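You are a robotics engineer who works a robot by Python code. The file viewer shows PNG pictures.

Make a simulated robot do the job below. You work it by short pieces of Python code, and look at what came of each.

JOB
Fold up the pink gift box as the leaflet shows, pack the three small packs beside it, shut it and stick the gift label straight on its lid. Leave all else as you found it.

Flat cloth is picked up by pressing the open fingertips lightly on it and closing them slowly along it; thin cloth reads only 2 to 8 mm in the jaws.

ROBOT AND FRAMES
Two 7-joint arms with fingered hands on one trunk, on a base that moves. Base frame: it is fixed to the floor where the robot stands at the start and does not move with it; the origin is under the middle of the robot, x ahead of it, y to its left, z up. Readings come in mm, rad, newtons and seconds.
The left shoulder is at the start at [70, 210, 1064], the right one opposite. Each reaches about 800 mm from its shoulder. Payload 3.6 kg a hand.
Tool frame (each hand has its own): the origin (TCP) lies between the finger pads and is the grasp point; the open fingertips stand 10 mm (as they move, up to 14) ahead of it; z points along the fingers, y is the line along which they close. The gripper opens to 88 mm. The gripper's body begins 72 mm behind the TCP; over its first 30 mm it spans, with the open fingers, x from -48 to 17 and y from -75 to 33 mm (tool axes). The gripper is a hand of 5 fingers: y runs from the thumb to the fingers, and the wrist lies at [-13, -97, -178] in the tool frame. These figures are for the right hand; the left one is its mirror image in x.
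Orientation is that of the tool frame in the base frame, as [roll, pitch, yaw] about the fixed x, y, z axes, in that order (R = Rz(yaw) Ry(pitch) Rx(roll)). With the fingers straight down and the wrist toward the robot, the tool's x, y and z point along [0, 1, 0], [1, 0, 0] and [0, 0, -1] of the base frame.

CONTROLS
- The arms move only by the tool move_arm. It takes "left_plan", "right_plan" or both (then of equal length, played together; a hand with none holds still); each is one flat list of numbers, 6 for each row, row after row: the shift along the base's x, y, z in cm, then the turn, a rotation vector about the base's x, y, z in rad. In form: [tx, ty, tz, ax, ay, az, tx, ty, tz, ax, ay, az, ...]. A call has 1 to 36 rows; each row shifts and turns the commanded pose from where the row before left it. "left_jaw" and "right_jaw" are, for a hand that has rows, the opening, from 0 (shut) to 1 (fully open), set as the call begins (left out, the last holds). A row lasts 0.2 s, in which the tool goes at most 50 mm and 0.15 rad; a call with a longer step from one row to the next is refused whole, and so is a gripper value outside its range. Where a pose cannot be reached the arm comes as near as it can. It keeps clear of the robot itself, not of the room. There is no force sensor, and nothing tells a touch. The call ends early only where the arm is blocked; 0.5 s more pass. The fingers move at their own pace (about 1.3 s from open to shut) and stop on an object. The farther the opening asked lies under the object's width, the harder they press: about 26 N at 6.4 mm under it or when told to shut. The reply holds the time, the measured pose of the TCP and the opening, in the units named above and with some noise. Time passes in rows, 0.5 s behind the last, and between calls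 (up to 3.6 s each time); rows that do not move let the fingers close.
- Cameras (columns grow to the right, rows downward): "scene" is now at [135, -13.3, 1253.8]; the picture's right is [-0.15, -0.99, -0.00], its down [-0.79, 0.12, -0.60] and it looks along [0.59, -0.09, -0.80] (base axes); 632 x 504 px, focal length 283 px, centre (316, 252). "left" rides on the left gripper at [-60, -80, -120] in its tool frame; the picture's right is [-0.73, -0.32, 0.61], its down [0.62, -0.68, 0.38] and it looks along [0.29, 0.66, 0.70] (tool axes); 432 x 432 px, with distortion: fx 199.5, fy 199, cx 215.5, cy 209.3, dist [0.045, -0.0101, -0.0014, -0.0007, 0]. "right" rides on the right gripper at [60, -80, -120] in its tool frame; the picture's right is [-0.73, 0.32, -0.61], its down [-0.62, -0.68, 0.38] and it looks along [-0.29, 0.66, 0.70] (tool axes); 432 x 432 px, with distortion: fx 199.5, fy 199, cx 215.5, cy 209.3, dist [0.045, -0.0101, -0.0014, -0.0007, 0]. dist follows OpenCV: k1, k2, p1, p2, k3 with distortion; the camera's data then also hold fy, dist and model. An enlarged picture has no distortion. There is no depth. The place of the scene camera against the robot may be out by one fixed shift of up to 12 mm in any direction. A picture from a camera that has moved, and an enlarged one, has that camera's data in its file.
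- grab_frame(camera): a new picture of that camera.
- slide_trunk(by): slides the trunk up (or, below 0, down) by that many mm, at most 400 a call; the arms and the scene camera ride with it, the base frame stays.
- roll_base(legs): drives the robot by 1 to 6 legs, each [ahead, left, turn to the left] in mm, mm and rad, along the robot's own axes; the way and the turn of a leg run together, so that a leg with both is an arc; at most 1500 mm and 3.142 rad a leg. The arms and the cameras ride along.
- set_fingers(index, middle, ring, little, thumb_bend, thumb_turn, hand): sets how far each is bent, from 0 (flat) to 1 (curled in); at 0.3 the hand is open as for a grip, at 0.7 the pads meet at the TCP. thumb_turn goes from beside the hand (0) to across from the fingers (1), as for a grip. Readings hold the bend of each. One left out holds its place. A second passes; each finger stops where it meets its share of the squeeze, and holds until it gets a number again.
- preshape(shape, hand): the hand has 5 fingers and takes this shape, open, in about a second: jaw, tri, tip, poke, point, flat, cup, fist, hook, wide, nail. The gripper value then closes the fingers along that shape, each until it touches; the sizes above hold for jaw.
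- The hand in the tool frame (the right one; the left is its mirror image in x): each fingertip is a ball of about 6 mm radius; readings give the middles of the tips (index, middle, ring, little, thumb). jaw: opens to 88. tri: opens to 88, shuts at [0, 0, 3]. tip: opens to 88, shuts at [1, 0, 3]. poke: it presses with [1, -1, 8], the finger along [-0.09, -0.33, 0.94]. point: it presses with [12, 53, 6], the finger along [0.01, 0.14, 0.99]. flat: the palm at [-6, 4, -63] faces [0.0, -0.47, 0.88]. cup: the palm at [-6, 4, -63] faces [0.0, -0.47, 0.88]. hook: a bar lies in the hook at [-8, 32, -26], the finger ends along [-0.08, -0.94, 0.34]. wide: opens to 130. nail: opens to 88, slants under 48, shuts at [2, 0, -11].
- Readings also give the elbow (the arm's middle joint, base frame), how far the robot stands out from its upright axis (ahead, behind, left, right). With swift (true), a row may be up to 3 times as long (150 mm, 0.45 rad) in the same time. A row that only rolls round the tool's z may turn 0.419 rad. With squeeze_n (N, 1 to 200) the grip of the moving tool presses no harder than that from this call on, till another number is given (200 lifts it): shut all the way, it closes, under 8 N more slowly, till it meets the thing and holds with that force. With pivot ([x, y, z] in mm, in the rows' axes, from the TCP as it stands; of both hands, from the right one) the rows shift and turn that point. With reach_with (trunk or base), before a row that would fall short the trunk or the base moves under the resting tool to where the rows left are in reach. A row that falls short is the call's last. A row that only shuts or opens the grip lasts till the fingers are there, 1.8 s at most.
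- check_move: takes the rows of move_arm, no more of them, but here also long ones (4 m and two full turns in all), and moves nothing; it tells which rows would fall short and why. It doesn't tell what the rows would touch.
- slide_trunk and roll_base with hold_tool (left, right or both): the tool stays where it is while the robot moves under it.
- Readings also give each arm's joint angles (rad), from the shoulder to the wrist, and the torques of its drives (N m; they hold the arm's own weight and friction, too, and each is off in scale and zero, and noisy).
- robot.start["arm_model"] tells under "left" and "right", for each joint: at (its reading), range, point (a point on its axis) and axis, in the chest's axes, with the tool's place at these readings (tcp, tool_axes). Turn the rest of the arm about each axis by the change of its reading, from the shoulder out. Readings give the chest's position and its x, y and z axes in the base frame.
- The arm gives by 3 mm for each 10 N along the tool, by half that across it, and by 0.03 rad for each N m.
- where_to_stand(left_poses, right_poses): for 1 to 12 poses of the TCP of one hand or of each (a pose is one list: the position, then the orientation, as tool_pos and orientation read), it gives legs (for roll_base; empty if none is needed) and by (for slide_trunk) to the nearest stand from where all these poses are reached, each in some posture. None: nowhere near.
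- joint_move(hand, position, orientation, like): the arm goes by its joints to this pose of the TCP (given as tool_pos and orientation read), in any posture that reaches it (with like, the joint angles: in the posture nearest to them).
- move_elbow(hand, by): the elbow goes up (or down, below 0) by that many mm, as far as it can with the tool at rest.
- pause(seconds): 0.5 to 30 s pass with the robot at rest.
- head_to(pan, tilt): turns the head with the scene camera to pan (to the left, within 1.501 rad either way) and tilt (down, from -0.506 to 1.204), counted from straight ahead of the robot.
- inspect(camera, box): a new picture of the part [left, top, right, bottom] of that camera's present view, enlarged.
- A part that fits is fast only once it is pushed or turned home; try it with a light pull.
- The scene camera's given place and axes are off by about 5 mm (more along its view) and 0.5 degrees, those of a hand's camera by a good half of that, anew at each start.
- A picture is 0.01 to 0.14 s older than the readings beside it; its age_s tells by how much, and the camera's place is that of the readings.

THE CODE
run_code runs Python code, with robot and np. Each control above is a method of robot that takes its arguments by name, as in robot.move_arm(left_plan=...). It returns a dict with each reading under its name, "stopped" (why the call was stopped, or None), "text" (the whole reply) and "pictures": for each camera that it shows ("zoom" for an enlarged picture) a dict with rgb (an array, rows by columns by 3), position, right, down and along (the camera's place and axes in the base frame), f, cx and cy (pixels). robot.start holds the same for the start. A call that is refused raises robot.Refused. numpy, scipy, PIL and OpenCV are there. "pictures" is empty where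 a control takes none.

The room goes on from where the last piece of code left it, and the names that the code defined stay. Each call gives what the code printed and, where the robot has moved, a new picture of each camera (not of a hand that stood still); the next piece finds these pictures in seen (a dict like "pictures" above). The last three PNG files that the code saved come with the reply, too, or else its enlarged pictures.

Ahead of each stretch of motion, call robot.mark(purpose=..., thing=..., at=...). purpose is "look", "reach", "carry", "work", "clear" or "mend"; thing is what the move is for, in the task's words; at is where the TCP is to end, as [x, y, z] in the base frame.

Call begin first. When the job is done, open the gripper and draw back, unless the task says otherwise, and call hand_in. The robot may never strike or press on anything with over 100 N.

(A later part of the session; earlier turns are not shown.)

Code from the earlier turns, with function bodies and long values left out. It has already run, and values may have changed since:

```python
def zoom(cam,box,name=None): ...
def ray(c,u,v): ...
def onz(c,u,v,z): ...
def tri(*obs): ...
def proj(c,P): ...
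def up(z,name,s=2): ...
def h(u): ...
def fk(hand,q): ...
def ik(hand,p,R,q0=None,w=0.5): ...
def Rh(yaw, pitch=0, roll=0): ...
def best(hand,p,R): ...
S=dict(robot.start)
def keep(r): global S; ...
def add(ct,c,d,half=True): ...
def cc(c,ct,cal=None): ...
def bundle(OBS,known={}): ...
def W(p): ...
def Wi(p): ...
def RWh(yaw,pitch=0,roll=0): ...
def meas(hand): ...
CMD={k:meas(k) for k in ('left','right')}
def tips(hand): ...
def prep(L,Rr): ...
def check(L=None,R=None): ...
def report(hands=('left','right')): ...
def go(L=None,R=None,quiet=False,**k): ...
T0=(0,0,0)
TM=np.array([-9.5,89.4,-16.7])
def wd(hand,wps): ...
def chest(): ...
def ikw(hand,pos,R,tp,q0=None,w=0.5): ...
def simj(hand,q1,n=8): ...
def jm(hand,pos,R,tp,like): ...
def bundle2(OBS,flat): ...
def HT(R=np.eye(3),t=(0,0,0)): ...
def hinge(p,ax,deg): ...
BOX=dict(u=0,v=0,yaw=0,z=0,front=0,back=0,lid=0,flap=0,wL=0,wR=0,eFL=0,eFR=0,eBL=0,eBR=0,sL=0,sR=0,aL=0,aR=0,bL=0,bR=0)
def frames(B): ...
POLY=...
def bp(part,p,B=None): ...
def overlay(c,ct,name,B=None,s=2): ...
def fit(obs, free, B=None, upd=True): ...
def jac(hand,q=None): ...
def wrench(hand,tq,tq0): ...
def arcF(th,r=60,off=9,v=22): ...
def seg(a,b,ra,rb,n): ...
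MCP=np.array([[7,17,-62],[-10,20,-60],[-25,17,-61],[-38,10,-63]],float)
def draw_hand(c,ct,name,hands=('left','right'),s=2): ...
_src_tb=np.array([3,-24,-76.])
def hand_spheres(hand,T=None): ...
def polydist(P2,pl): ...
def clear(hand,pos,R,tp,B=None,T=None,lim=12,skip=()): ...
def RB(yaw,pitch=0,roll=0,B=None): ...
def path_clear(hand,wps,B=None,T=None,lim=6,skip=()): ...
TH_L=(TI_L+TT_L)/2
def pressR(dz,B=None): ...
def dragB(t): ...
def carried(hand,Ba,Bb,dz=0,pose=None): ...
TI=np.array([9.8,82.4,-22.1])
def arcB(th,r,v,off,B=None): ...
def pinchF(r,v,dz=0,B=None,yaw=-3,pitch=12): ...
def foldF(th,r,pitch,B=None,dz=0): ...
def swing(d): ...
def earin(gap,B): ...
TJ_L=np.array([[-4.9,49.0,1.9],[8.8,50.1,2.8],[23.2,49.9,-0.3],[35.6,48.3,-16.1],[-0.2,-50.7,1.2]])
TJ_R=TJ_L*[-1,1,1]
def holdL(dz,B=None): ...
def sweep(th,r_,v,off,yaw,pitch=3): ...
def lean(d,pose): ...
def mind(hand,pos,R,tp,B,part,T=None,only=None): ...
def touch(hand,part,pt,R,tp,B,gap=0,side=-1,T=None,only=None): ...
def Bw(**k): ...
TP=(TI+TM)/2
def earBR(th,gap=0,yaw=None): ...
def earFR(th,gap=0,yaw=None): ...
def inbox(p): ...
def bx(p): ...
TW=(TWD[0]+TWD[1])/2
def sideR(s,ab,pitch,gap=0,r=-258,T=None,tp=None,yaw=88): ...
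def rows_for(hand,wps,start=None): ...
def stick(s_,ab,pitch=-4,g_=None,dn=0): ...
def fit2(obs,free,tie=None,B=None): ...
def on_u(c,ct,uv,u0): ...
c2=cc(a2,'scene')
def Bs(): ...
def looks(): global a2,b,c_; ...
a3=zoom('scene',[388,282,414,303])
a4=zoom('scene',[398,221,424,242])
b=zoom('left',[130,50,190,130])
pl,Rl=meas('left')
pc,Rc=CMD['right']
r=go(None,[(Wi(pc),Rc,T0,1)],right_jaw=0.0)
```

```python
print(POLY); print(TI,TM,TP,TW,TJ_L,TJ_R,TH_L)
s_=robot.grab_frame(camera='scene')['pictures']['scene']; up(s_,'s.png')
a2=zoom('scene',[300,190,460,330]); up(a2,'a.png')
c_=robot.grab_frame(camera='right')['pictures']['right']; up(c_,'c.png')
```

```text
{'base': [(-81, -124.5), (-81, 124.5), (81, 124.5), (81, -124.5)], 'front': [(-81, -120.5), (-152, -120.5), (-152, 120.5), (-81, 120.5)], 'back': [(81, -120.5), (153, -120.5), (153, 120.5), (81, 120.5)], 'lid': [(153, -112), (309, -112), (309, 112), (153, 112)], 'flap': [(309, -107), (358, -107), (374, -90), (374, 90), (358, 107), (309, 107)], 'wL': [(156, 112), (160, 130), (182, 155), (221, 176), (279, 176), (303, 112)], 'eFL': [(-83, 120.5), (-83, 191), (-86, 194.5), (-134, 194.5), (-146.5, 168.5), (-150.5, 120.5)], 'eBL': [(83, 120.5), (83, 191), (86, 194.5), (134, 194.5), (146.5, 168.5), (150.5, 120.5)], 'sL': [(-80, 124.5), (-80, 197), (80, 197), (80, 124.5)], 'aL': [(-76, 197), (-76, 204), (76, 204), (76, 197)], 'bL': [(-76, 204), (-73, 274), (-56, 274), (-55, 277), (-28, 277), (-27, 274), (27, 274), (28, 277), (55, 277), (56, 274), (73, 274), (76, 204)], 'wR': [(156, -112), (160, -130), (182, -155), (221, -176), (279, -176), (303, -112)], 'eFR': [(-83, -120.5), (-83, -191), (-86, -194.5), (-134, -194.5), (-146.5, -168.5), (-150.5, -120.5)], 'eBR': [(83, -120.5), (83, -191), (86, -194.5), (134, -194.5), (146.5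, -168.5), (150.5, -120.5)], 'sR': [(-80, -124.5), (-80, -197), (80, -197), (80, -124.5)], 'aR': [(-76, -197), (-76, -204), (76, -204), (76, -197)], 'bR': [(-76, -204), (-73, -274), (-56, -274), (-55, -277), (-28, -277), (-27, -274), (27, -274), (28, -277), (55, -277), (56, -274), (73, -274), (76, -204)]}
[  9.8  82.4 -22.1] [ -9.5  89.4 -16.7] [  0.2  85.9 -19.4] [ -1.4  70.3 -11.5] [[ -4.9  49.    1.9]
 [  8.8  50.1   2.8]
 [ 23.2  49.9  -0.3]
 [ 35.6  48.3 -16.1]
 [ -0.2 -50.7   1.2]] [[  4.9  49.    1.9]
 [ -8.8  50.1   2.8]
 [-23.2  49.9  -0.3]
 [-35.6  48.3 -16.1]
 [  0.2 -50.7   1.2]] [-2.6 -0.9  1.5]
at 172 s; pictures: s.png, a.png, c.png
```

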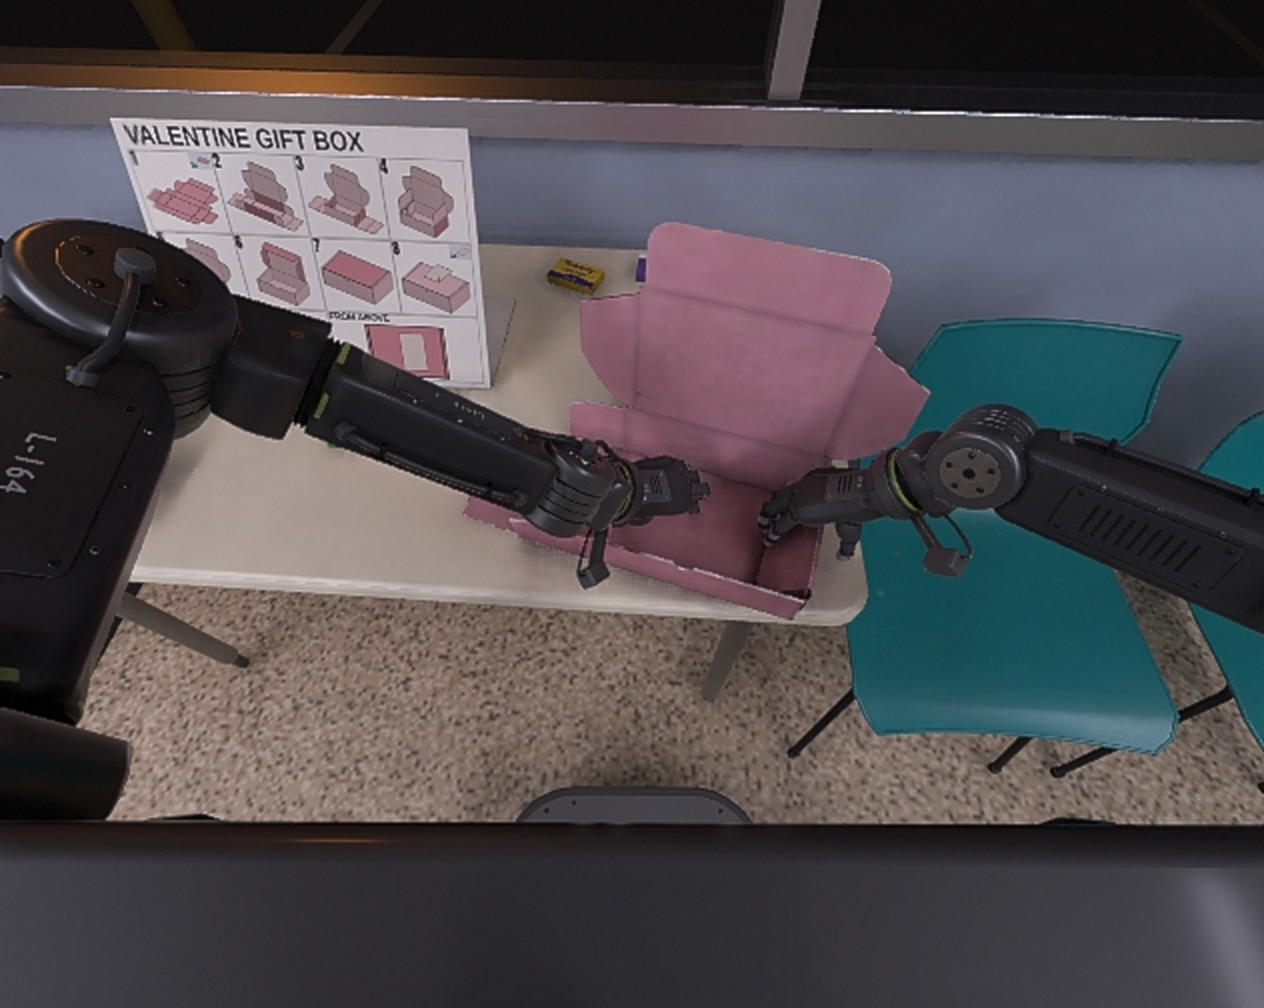

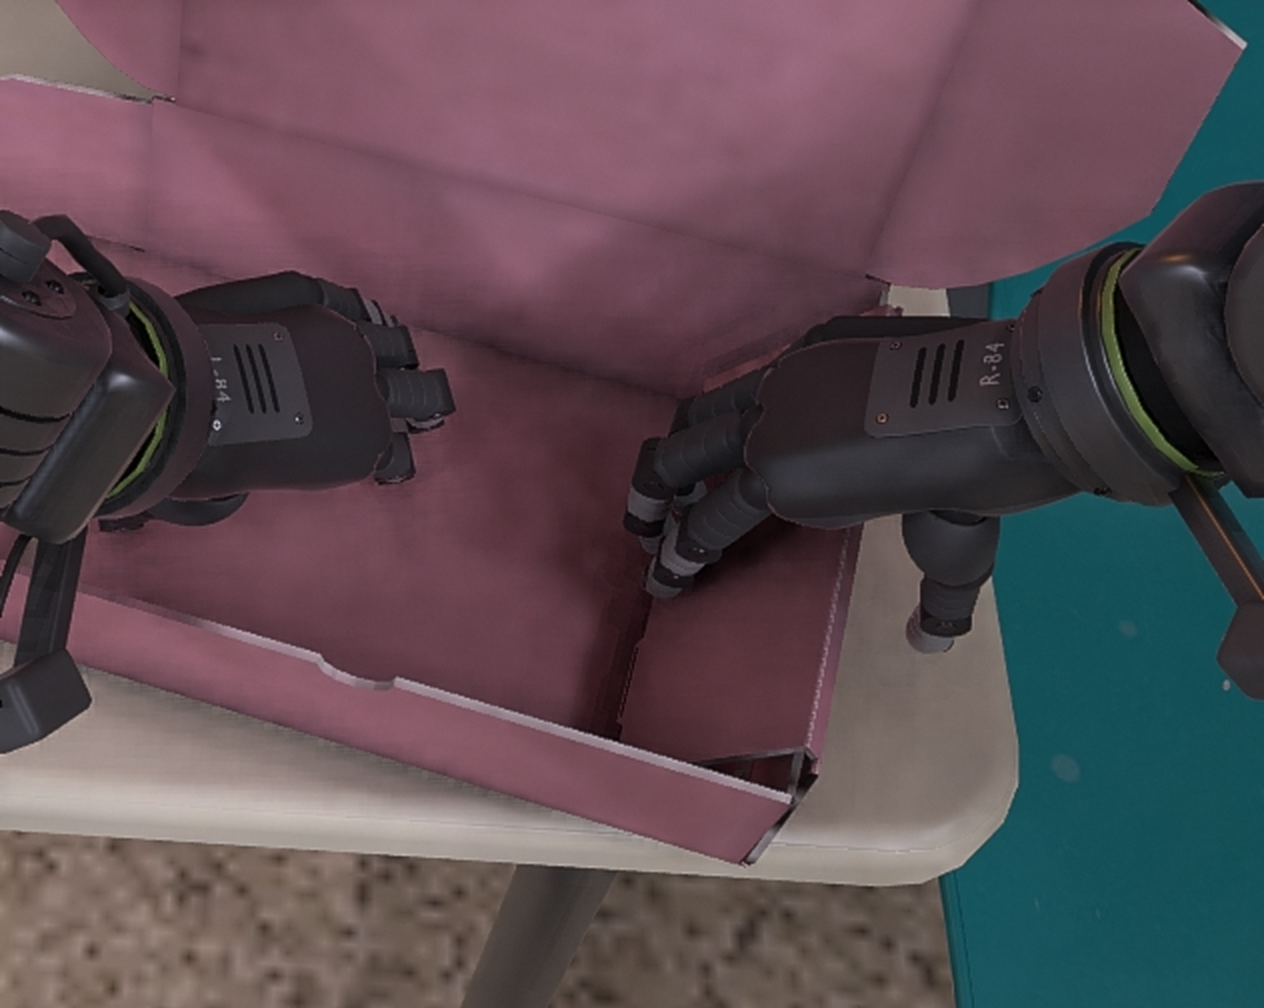

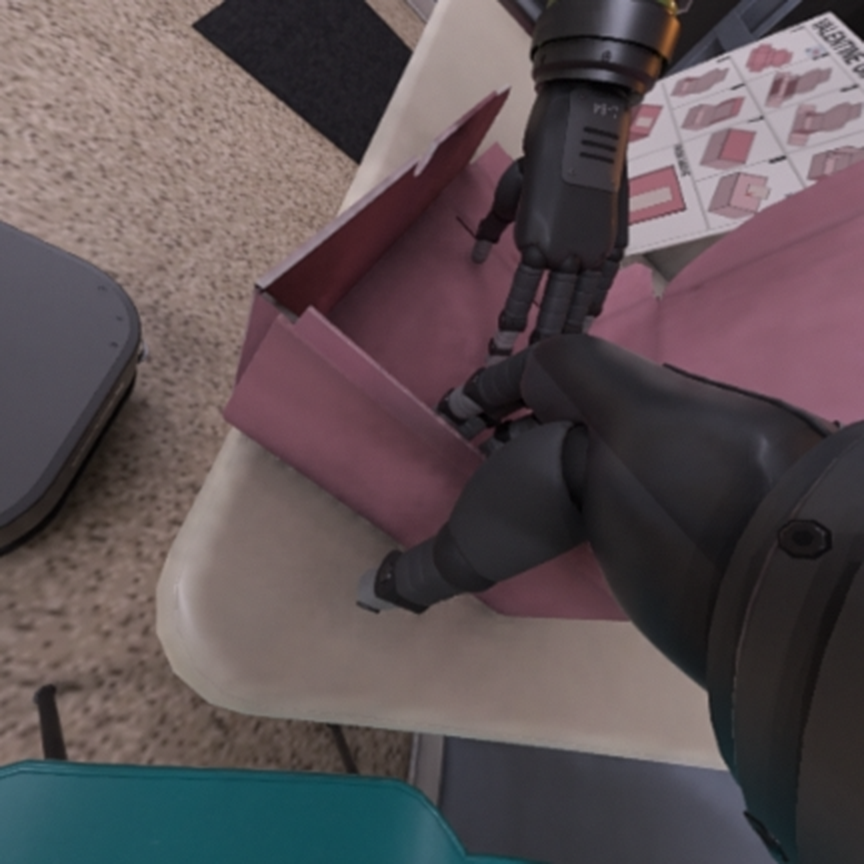

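```python
a2=zoom('scene',[370,268,420,318]); up(a2,'a.png')
c_=zoom('right',[100,125,200,225]); up(c_,'c.png')
l_=robot.grab_frame(camera='left')['pictures']['left']; up(l_,'b.png')
report()
```

```text
left tcp [  1.5 -25.4 772.4] err [-1.  -2.1  6.6] rot [-0.4 -0.3 -0.1] w 75.2 elbow [ -98.5  287.9 1126. ]
   tips [[8.6, -68.5, 768.5], [23.3, -71.3, 774.1], [35.2, -68.3, 780.6], [40.5, -63.7, 801.7], [-10.4, 19.9, 769.6]]
   q [1.545, 0.319, -2.257, 1.824, 0.295, -0.524, 0.977] tq [7.16, 2.54, -2.17, -0.51, 0.64, -0.48, -0.06] bend [0.36, 0.3, 0.3, 0.31, 0.38, 0.97]
right tcp [ -53.8 -189.3  799.2] err [-0.1 -0.5  0.2] rot [ 0.1 -0.1 -0.1] w 78.6 elbow [-276.1 -475.4 1044.8]
   tips [[-45.2, -148.3, 792.8], [-30.5, -148.8, 793.0], [-19.4, -158.3, 797.8], [-7.9, -162.1, 808.9], [-64.9, -223.3, 796.5]]
   q [0.756, 1.124, -1.171, 2.012, 1.408, -0.86, -0.524] tq [7.52, 5.96, 5.67, 1.84, 0.09, 0.18, -0.07] bend [0.36, 0.34, 0.4, 0.4, 0.36, 0.99]
at 176 s; pictures: a.png, c.png, b.png
```

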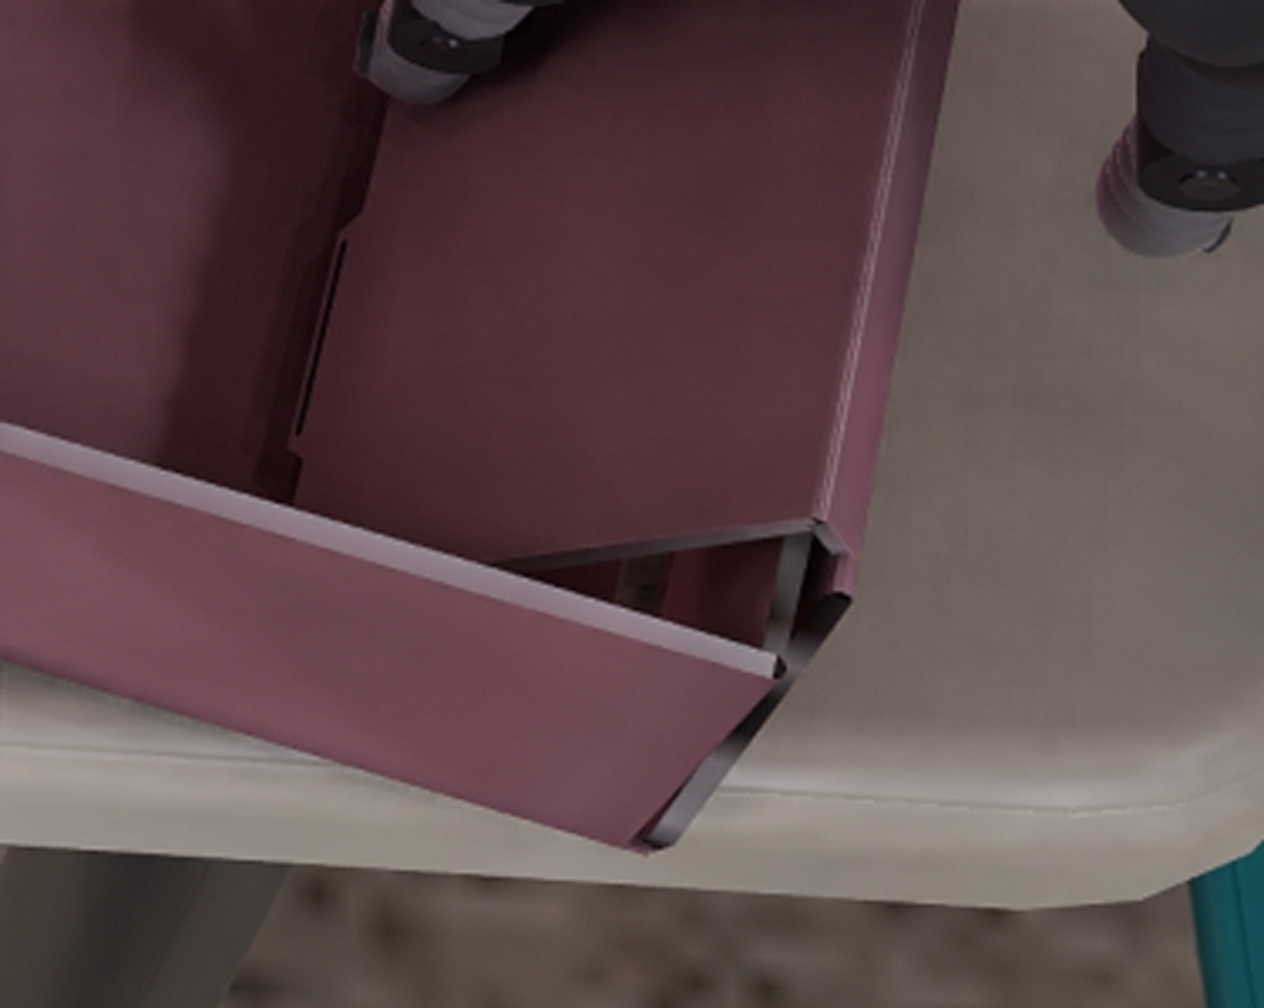

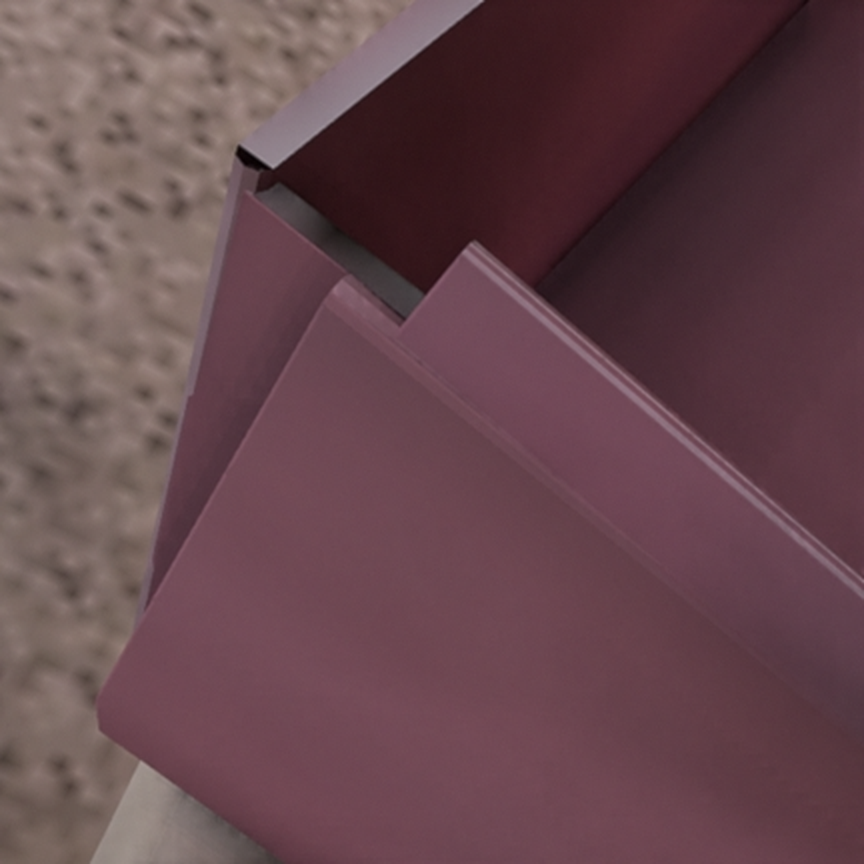

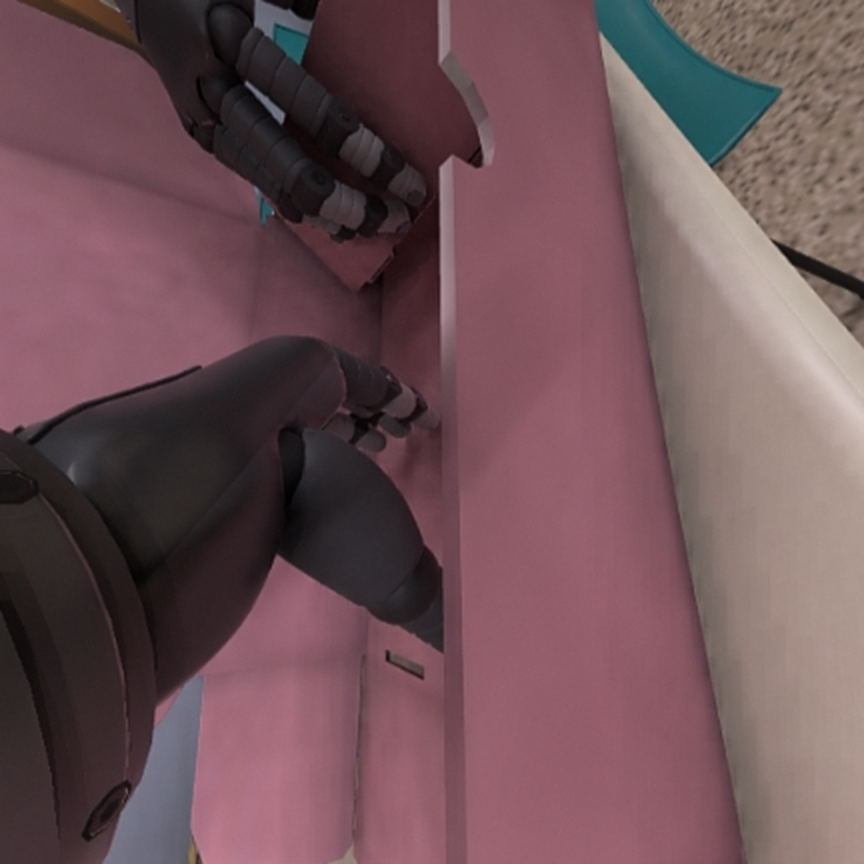

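```python
import linecache
ks=[k for k in linecache.cache.keys() if not k.startswith('/')]
robot.mark(purpose='work',thing='roll over the right side wall and lock its tabs',at=W(bx((-7,-122,36))).tolist())
r=keep(robot.set_fingers(index=0.72,middle=0.72,ring=0.72,little=0.72,thumb_bend=0.7,hand='right'))
print(r['text'][:200]); report(('right',)); print(S['right_fingertips'],[inbox(t) for t in tips('right')])
looks()
```

```text
t: 177.3
left_tool_pos: [595.7, -464.7, 772.5]
left_orientation: [3.117, -0.352, 0.455]
left_grip_width: 75.2
left_shape: jaw
left_bend: [0.35, 0.3, 0.3, 0.31, 0.38, 0.97]
left_fingertips: [[-4.4, 43.
right tcp [ -54.6 -184.5  799.9] err [-0.8  4.4  0.9] rot [0.2 0.  0.8] w 23.5 elbow [-273.6 -470.8 1044.4]
   tips [[-57.3, -161.3, 794.3], [-37.1, -165.9, 793.9], [-22.5, -175.1, 798.8], [-13.2, -183.6, 807.8], [-62.0, -199.4, 796.0]]
   q [0.759, 1.115, -1.173, 2.011, 1.414, -0.867, -0.534] tq [7.43, 10.84, 5.14, -1.33, -0.76, -1.34, 0.07] bend [0.53, 0.54, 0.57, 0.62, 0.68, 0.99]
[[9.5, 21.6, 4.6], [-11.2, 23.2, 4.9], [-27.9, 18.5, 0.1], [-39.2, 12.7, -8.6], [2.6, -16.2, 4.7]] [array([-18.9, -96.9,  31.3]), array([  1.7, -95. ,  30.9]), array([ 18.5, -99.2,  35.8]), array([  29.9, -104.5,   44.8]), array([ -11.5, -134.6,   33. ])]
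at 179 s; pictures: scene, right, a.png, b.png, c.png
```

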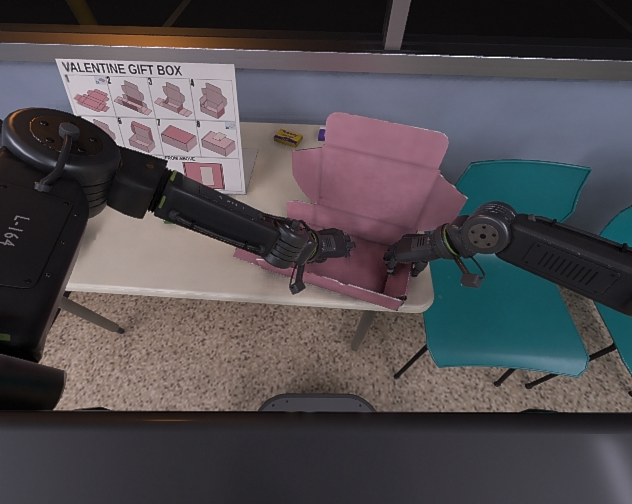

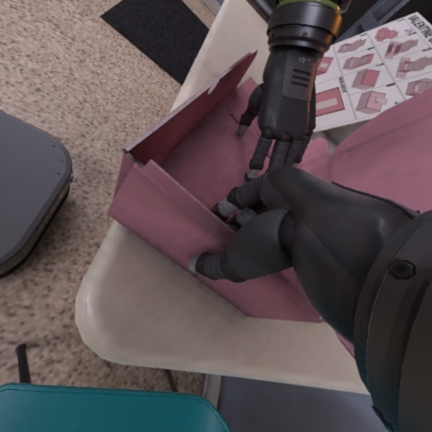

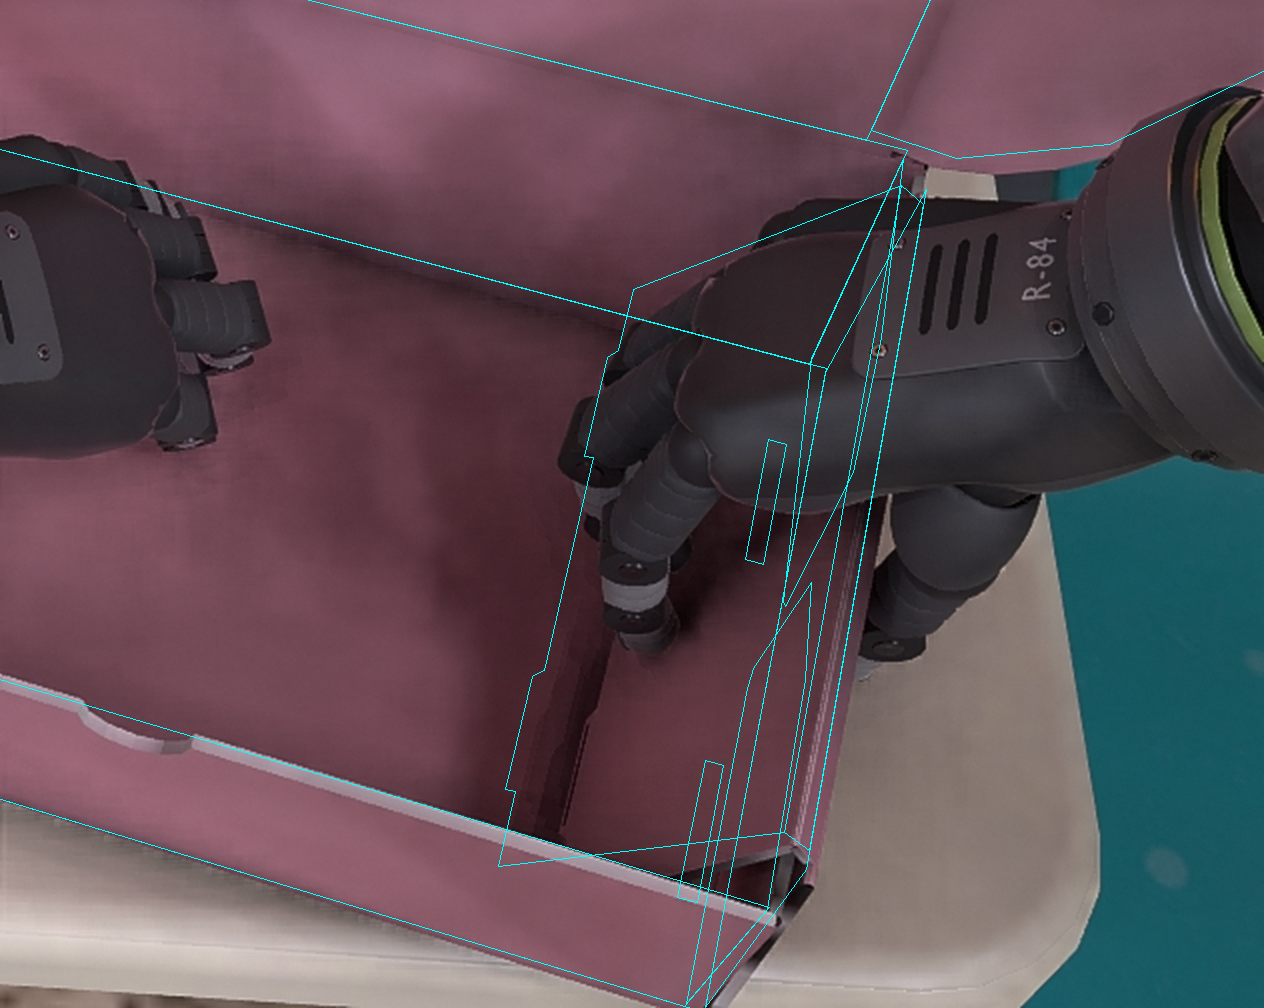

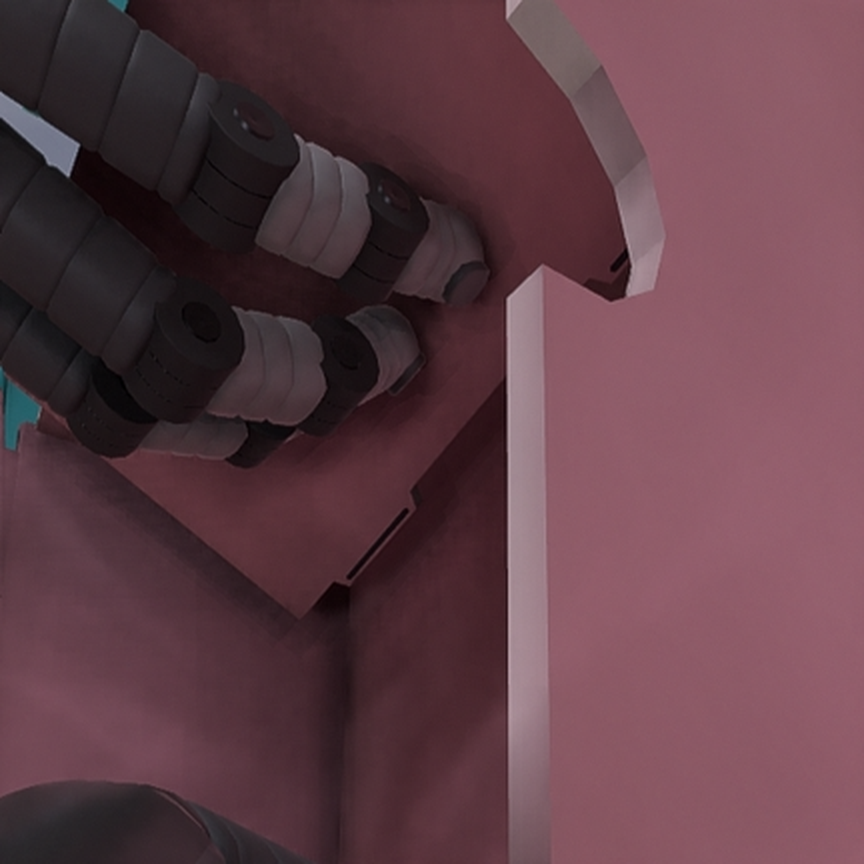

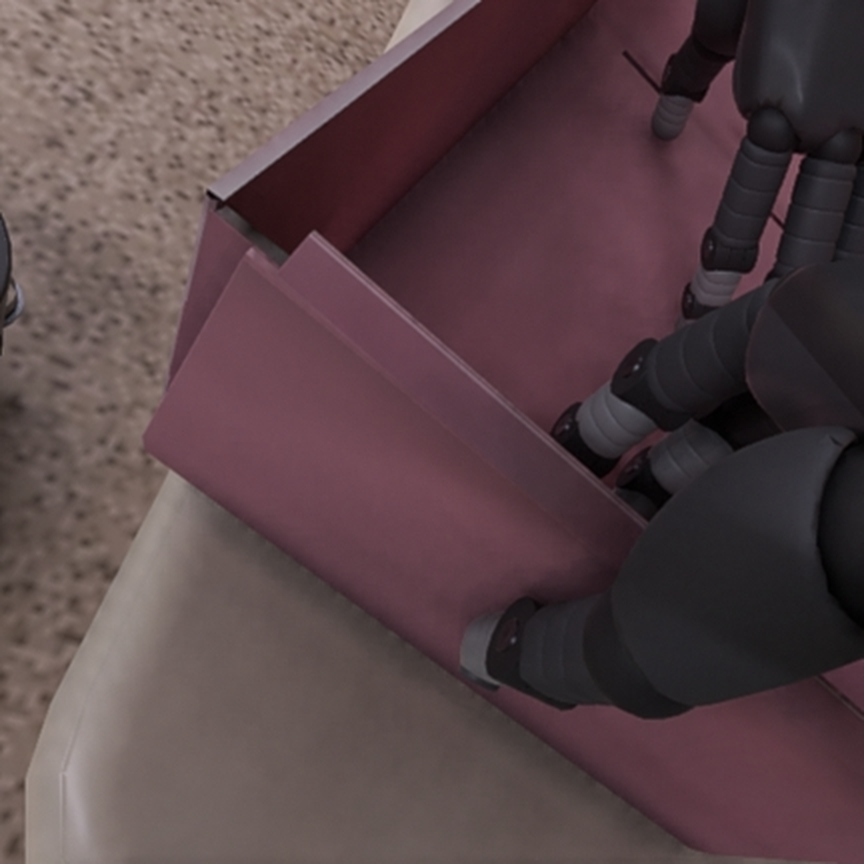

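```python
print(wrench('right',S['right_joint torques'],[7.52, 5.96, 5.67, 1.84, 0.09, 0.18, -0.07]))
a2=zoom('scene',[385,278,415,308]); up(a2,'a.png')
c_=zoom('right',[112,138,172,198]); up(c_,'c.png')
b=zoom('scene',[395,215,440,260]); up(b,'b.png')
```

```text
[ 0.5  9.9 -0.1  0.1 -0.3  0.2]
at 183 s; pictures: a.png, c.png, b.png
```

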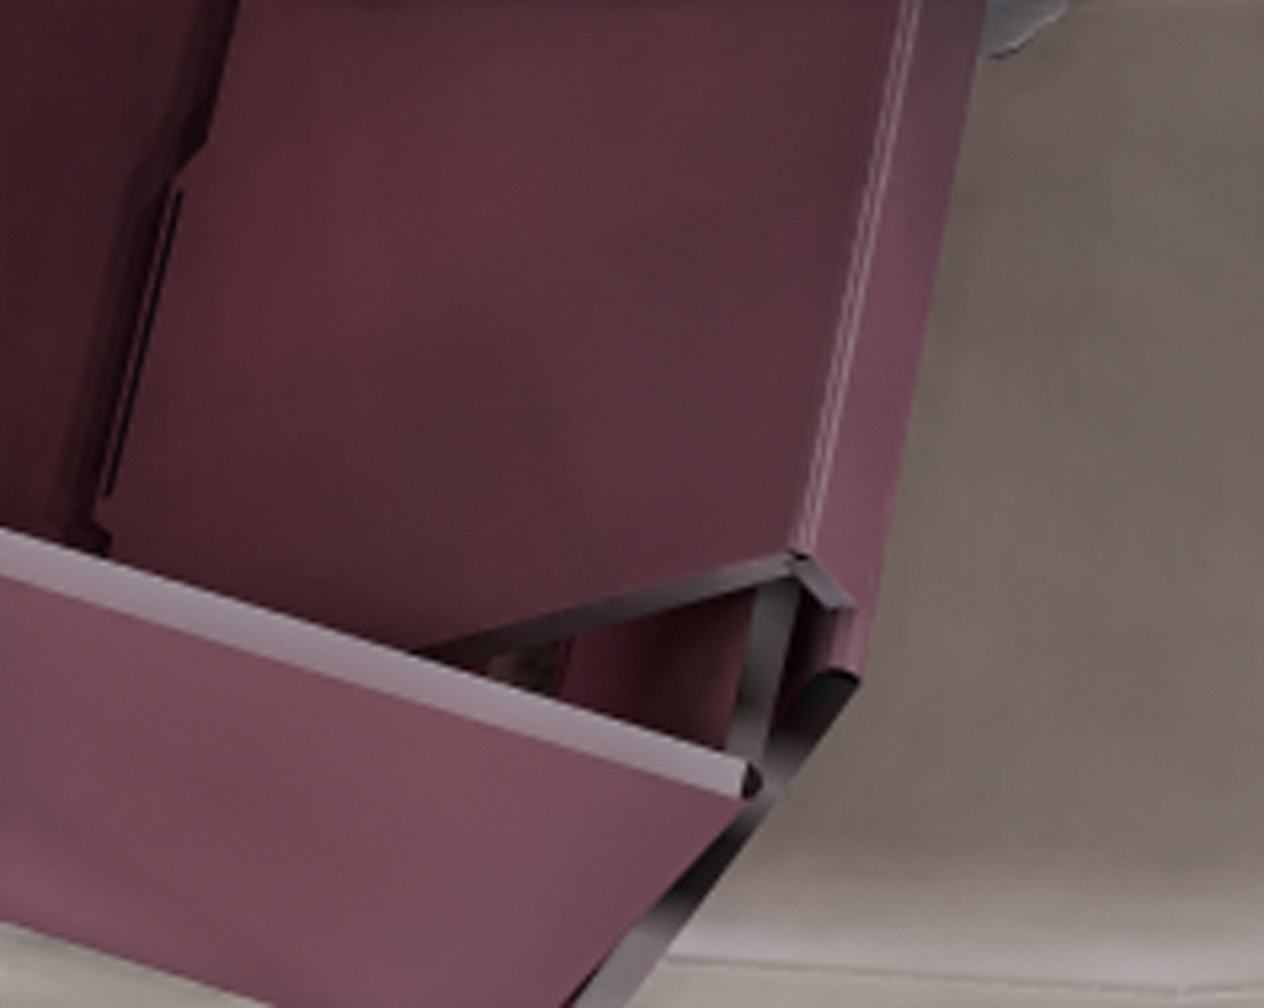

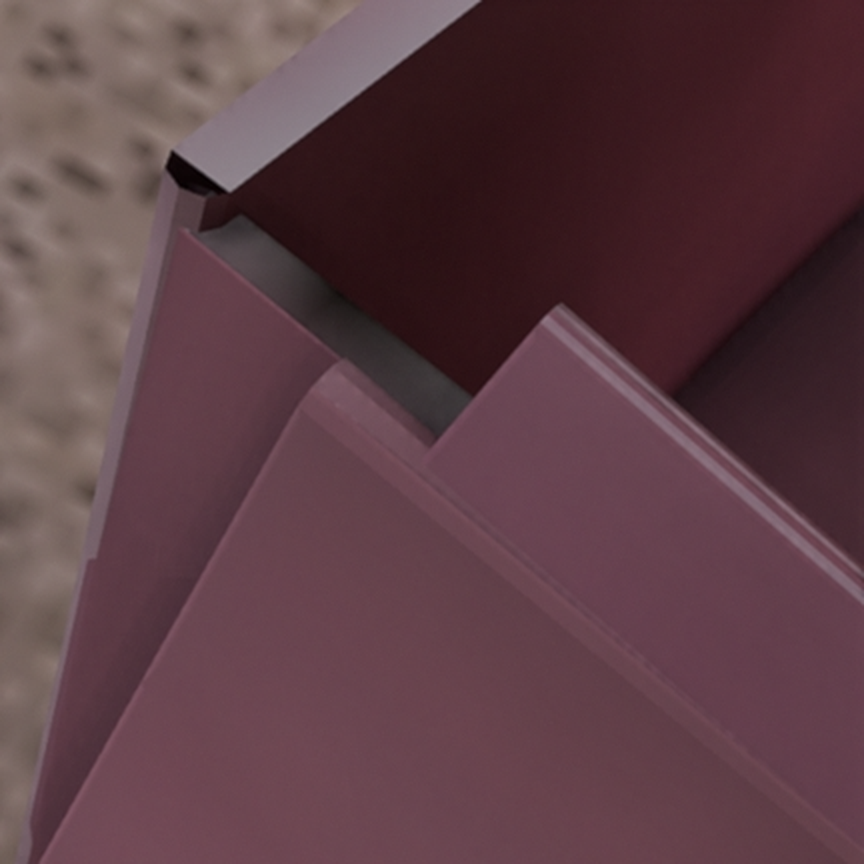

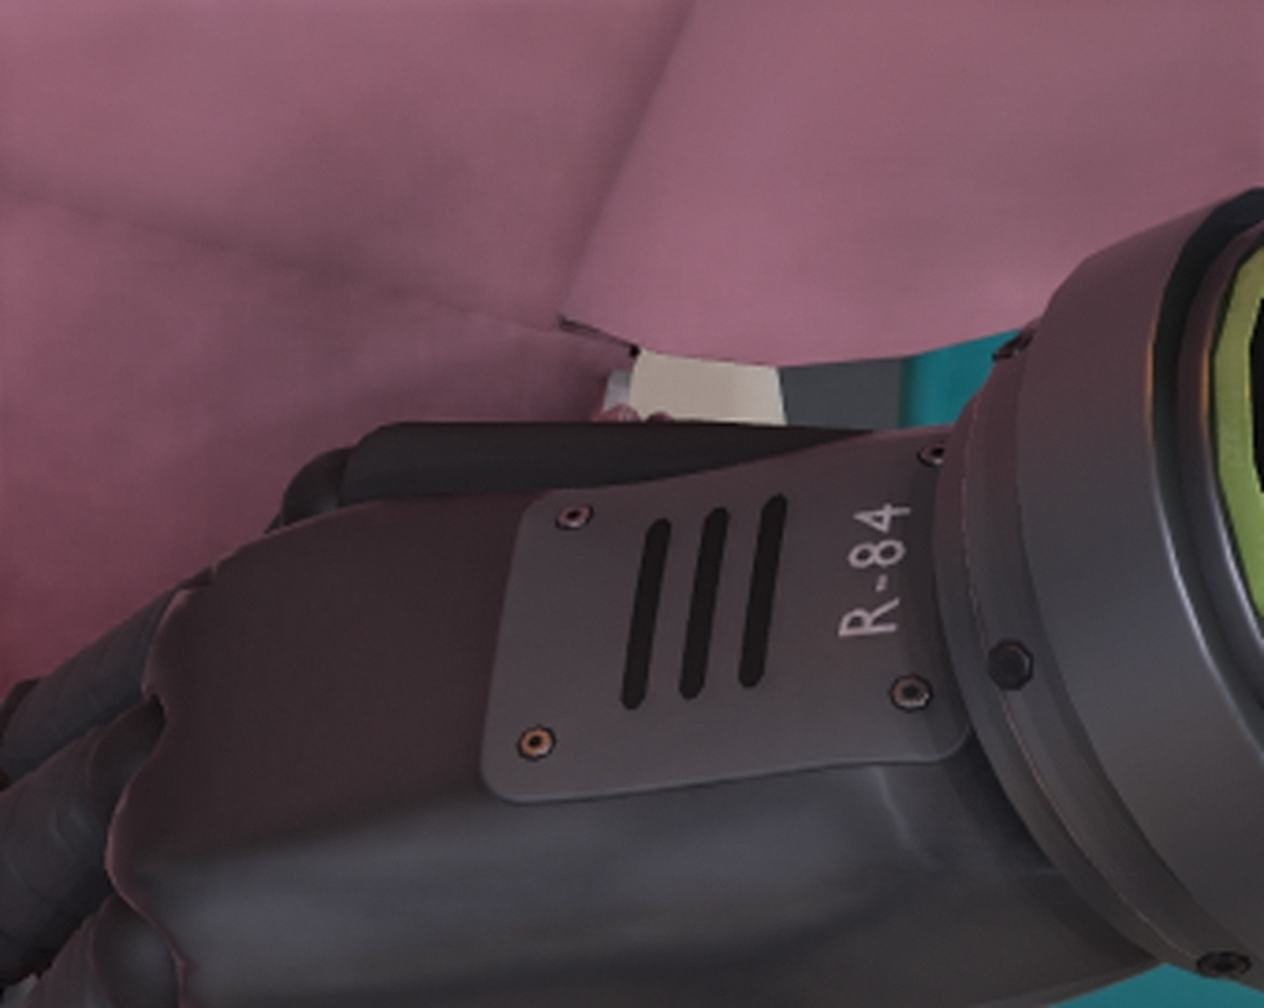

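```python
cs=cc(a2,'scene'); cr=cc(c_,'right')
P_={}
for nm,s1,r1 in [('b',(800,550),(556,305)),('a',(852,603),(428,462)),('wall',(860,680),(303,403)),('fo',(745,797),(172,152)),('fi',(745,762),(230,193))]:
    x,e=tri((cs,h(s1[0]),h(s1[1])),(cr,h(r1[0]),h(r1[1]))); P_[nm]=inbox(Wi(x)); print(nm,P_[nm].round(1),e)
# ear top edge from right cam, on assumed v planes
def on_v(c,px,v):
    p,d=ray(c,h(px[0]),h(px[1])); p1=inbox(Wi(p)); d1=inbox(Wi(p+d))-p1
    return (p1+d1*(v-p1[1])/d1[1]).round(1)
def on_u(c,px,u):
    p,d=ray(c,h(px[0]),h(px[1])); p1=inbox(Wi(p)); d1=inbox(Wi(p+d))-p1
    return (p1+d1*(u-p1[0])/d1[0]).round(1)
print('cam',inbox(Wi(cr['position'])),inbox(Wi(cs['position'])))
for px in [(187,229),(340,358),(240,214),(470,398)]: print(px,[on_v(cr,px,v).tolist() for v in (P_['fo'][1]-1.5,P_['fo'][1]+1.5)])
for px in [(800,550),(852,603),(420,655)]: print(px,on_u(cs,px,P_['b'][0]))
```

```text
b [ -77.5 -124.8   79.5] [0.6, 0.6]
a [ -77.3 -129.3   74.1] [0.5, 0.5]
wall [ -81.7 -130.5   73.5] [0.8, 0.8]
fo [ -90.7 -125.3   72.5] [0.9, 0.9]
fi [ -88.5 -125.    72.5] [0.8, 0.8]
cam [ -66.2 -191.7  161.3] [-335.9  -31.1  584.5]
(187, 229) [[-87.9, -126.8, 72.6], [-88.9, -123.8, 68.5]]
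(340, 358) [[-81.6, -126.8, 72.6], [-82.3, -123.8, 68.4]]
(240, 214) [[-86.6, -126.8, 75.2], [-87.5, -123.8, 71.2]]
(470, 398) [[-77.3, -126.8, 75.6], [-77.8, -123.8, 71.7]]
(800, 550) [ -77.5 -125.3   78.3]
(852, 603) [ -77.5 -129.7   73.5]
(420, 655) [ -77.5 -109.    49.6]
at 183 s; pictures: none, as the robot has not moved
```

```python
BOX.update(aR=42,bR=114,sR=90.5)
p_,R_=meas('right')
for dz in (0,-8,-14,-20):
    print(dz,clear('right',Wi(p_)+[0,0,dz],R_,T0,lim=15))
print(MCP,_src_tb)
c2=robot.grab_frame(camera='right')['pictures']['right']; draw_hand(c2,'right','c.png',('right',))
b=zoom('left',[40,0,240,200]); draw_hand(b,'left','b.png',('right',))
```

```text
0 {'eFR:thumb': 6.1, 'eBR:f3': 11.7, 'sR:f3': 13.3, 'sR:thumb': 1.1, 'aR:thumb': 2.2, 'bR:f1': -5.3, 'bR:f2': -6.3, 'bR:f0': -6.3, 'bR:f3': -6.3, 'bR:thumb': 8.6}
-8 {'eFR:thumb': 6.1, 'eBR:f3': 11.7, 'sR:f3': 13.4, 'sR:thumb': 0.9, 'aR:palm': 10.7, 'aR:f3': 12.0, 'aR:thumb': 0.9, 'bR:f1': -6.3, 'bR:f2': -4.7, 'bR:f0': -5.2, 'bR:palm': 8.5, 'bR:f3': -6.4, 'bR:thumb': 6.9}
-14 {'base:f1': 10.6, 'base:f0': 11.0, 'base:thumb': 14.8, 'eFR:thumb': 6.1, 'eBR:f3': 11.6, 'sR:palm': 13.5, 'sR:f3': 13.5, 'sR:thumb': -0.3, 'aR:f2': 14.0, 'aR:f0': 13.9, 'aR:palm': 6.6, 'aR:f3': 8.5, 'aR:thumb': 0.6, 'bR:f1': -5.0, 'bR:f2': -6.4, 'bR:f0': -6.4, 'bR:palm': 4.2, 'bR:f3': -5.5, 'bR:thumb': 7.0, 'table:f1': 13.1, 'table:f0': 13.5, 'table:thumb': 14.8}
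-20 {'base:f1': 4.6, 'base:f2': 9.5, 'base:f0': 5.0, 'base:thumb': 9.7, 'eFR:palm': 13.7, 'eFR:thumb': 5.2, 'eBR:palm': 13.2, 'eBR:f3': 11.6, 'sR:palm': 8.3, 'sR:f3': 12.5, 'sR:thumb': -0.4, 'aR:f2': 13.3, 'aR:f0': 12.9, 'aR:palm': 0.9, 'aR:f3': 6.7, 'aR:thumb': 0.2, 'bR:f1': -6.4, 'bR:f2': -5.8, 'bR:f0': -5.3, 'bR:palm': 0.7, 'bR:f3': -6.4, 'bR:thumb': 6.9, 'table:f1': 7.1, 'table:f2': 12.0, 'table:f0': 7.5, 'table:thumb': 8.8}
[[  7.  17. -62.]
 [-10.  20. -60.]
 [-25.  17. -61.]
 [-38.  10. -63.]] [  3. -24. -76.]
Traceback (most recent call last):
  File "code91", line 6, in <module>
    c2=robot.grab_frame(camera='right')['pictures']['right']; draw_hand(c2,'right','c.png',('right',))
                                                              ~~~~~~~~~^^^^^^^^^^^^^^^^^^^^^^^^^^^^^^^
  File "code32", line 26, in draw_hand
    for (x,y),r_ in zip(uv,rr): d.ellipse([x-r_,y-r_,x+r_,y+r_],outline=(255,255,0))
                                ~~~~~~~~~^^^^^^^^^^^^^^^^^^^^^^^^^^^^^^^^^^^^^^^^^^^
ValueError: x1 must be greater than or equal to x0
at 185 s; pictures: none, as the robot has not moved
```

```python
robot.mark(purpose='work',thing='roll over the right side wall and lock its tabs',at=W(bx((-7,-122,23))).tolist())
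go(None,[(bx((-7,-122,23)),RB(90,-3),T0,4)])
print(wrench('right',S['right_joint torques'],[7.52, 5.96, 5.67, 1.84, 0.09, 0.18, -0.07]))
print(S['right_fingertips'],[inbox(t) for t in tips('right')])
a2=zoom('scene',[370,268,420,318]); up(a2,'a.png')
b=zoom('left',[130,30,280,180]); up(b,'b.png')
c_=zoom('right',[70,100,290,320]); up(c_,'c.png')
```

```text
right tcp [ -53.5 -181.6  796.6] err [ 0.3  7.2 10.6] rot [ 0.4 -0.9  0.7] w 22.5 elbow [-273.1 -470.3 1047.5]
   tips [[-54.0, -160.7, 790.3], [-35.6, -166.5, 792.4], [-22.0, -173.7, 797.2], [-10.4, -182.2, 804.9], [-59.1, -197.4, 793.9]]
   q [0.763, 1.114, -1.199, 1.998, 1.405, -0.833, -0.543] tq [-0.56, 11.88, -1.58, -5.44, -2.01, -2.63, -0.05] bend [0.56, 0.57, 0.6, 0.62, 0.67, 1.0]
[ 0.  10.4 23.5 -0.   0.   0.5]
[[6.8, 20.1, 5.4], [-12.5, 19.9, 3.6], [-27.7, 16.9, -0.9], [-41.4, 12.0, -8.3], [0.7, -16.6, 3.4]] [array([-15.9, -95.3,  27.3]), array([  3.3, -95.2,  29.4]), array([ 18.5, -97.8,  34.2]), array([  32.2, -102.2,   41.9]), array([  -9.4, -131.8,   30.9])]
at 188 s; pictures: scene, right, a.png, b.png, c.png
```

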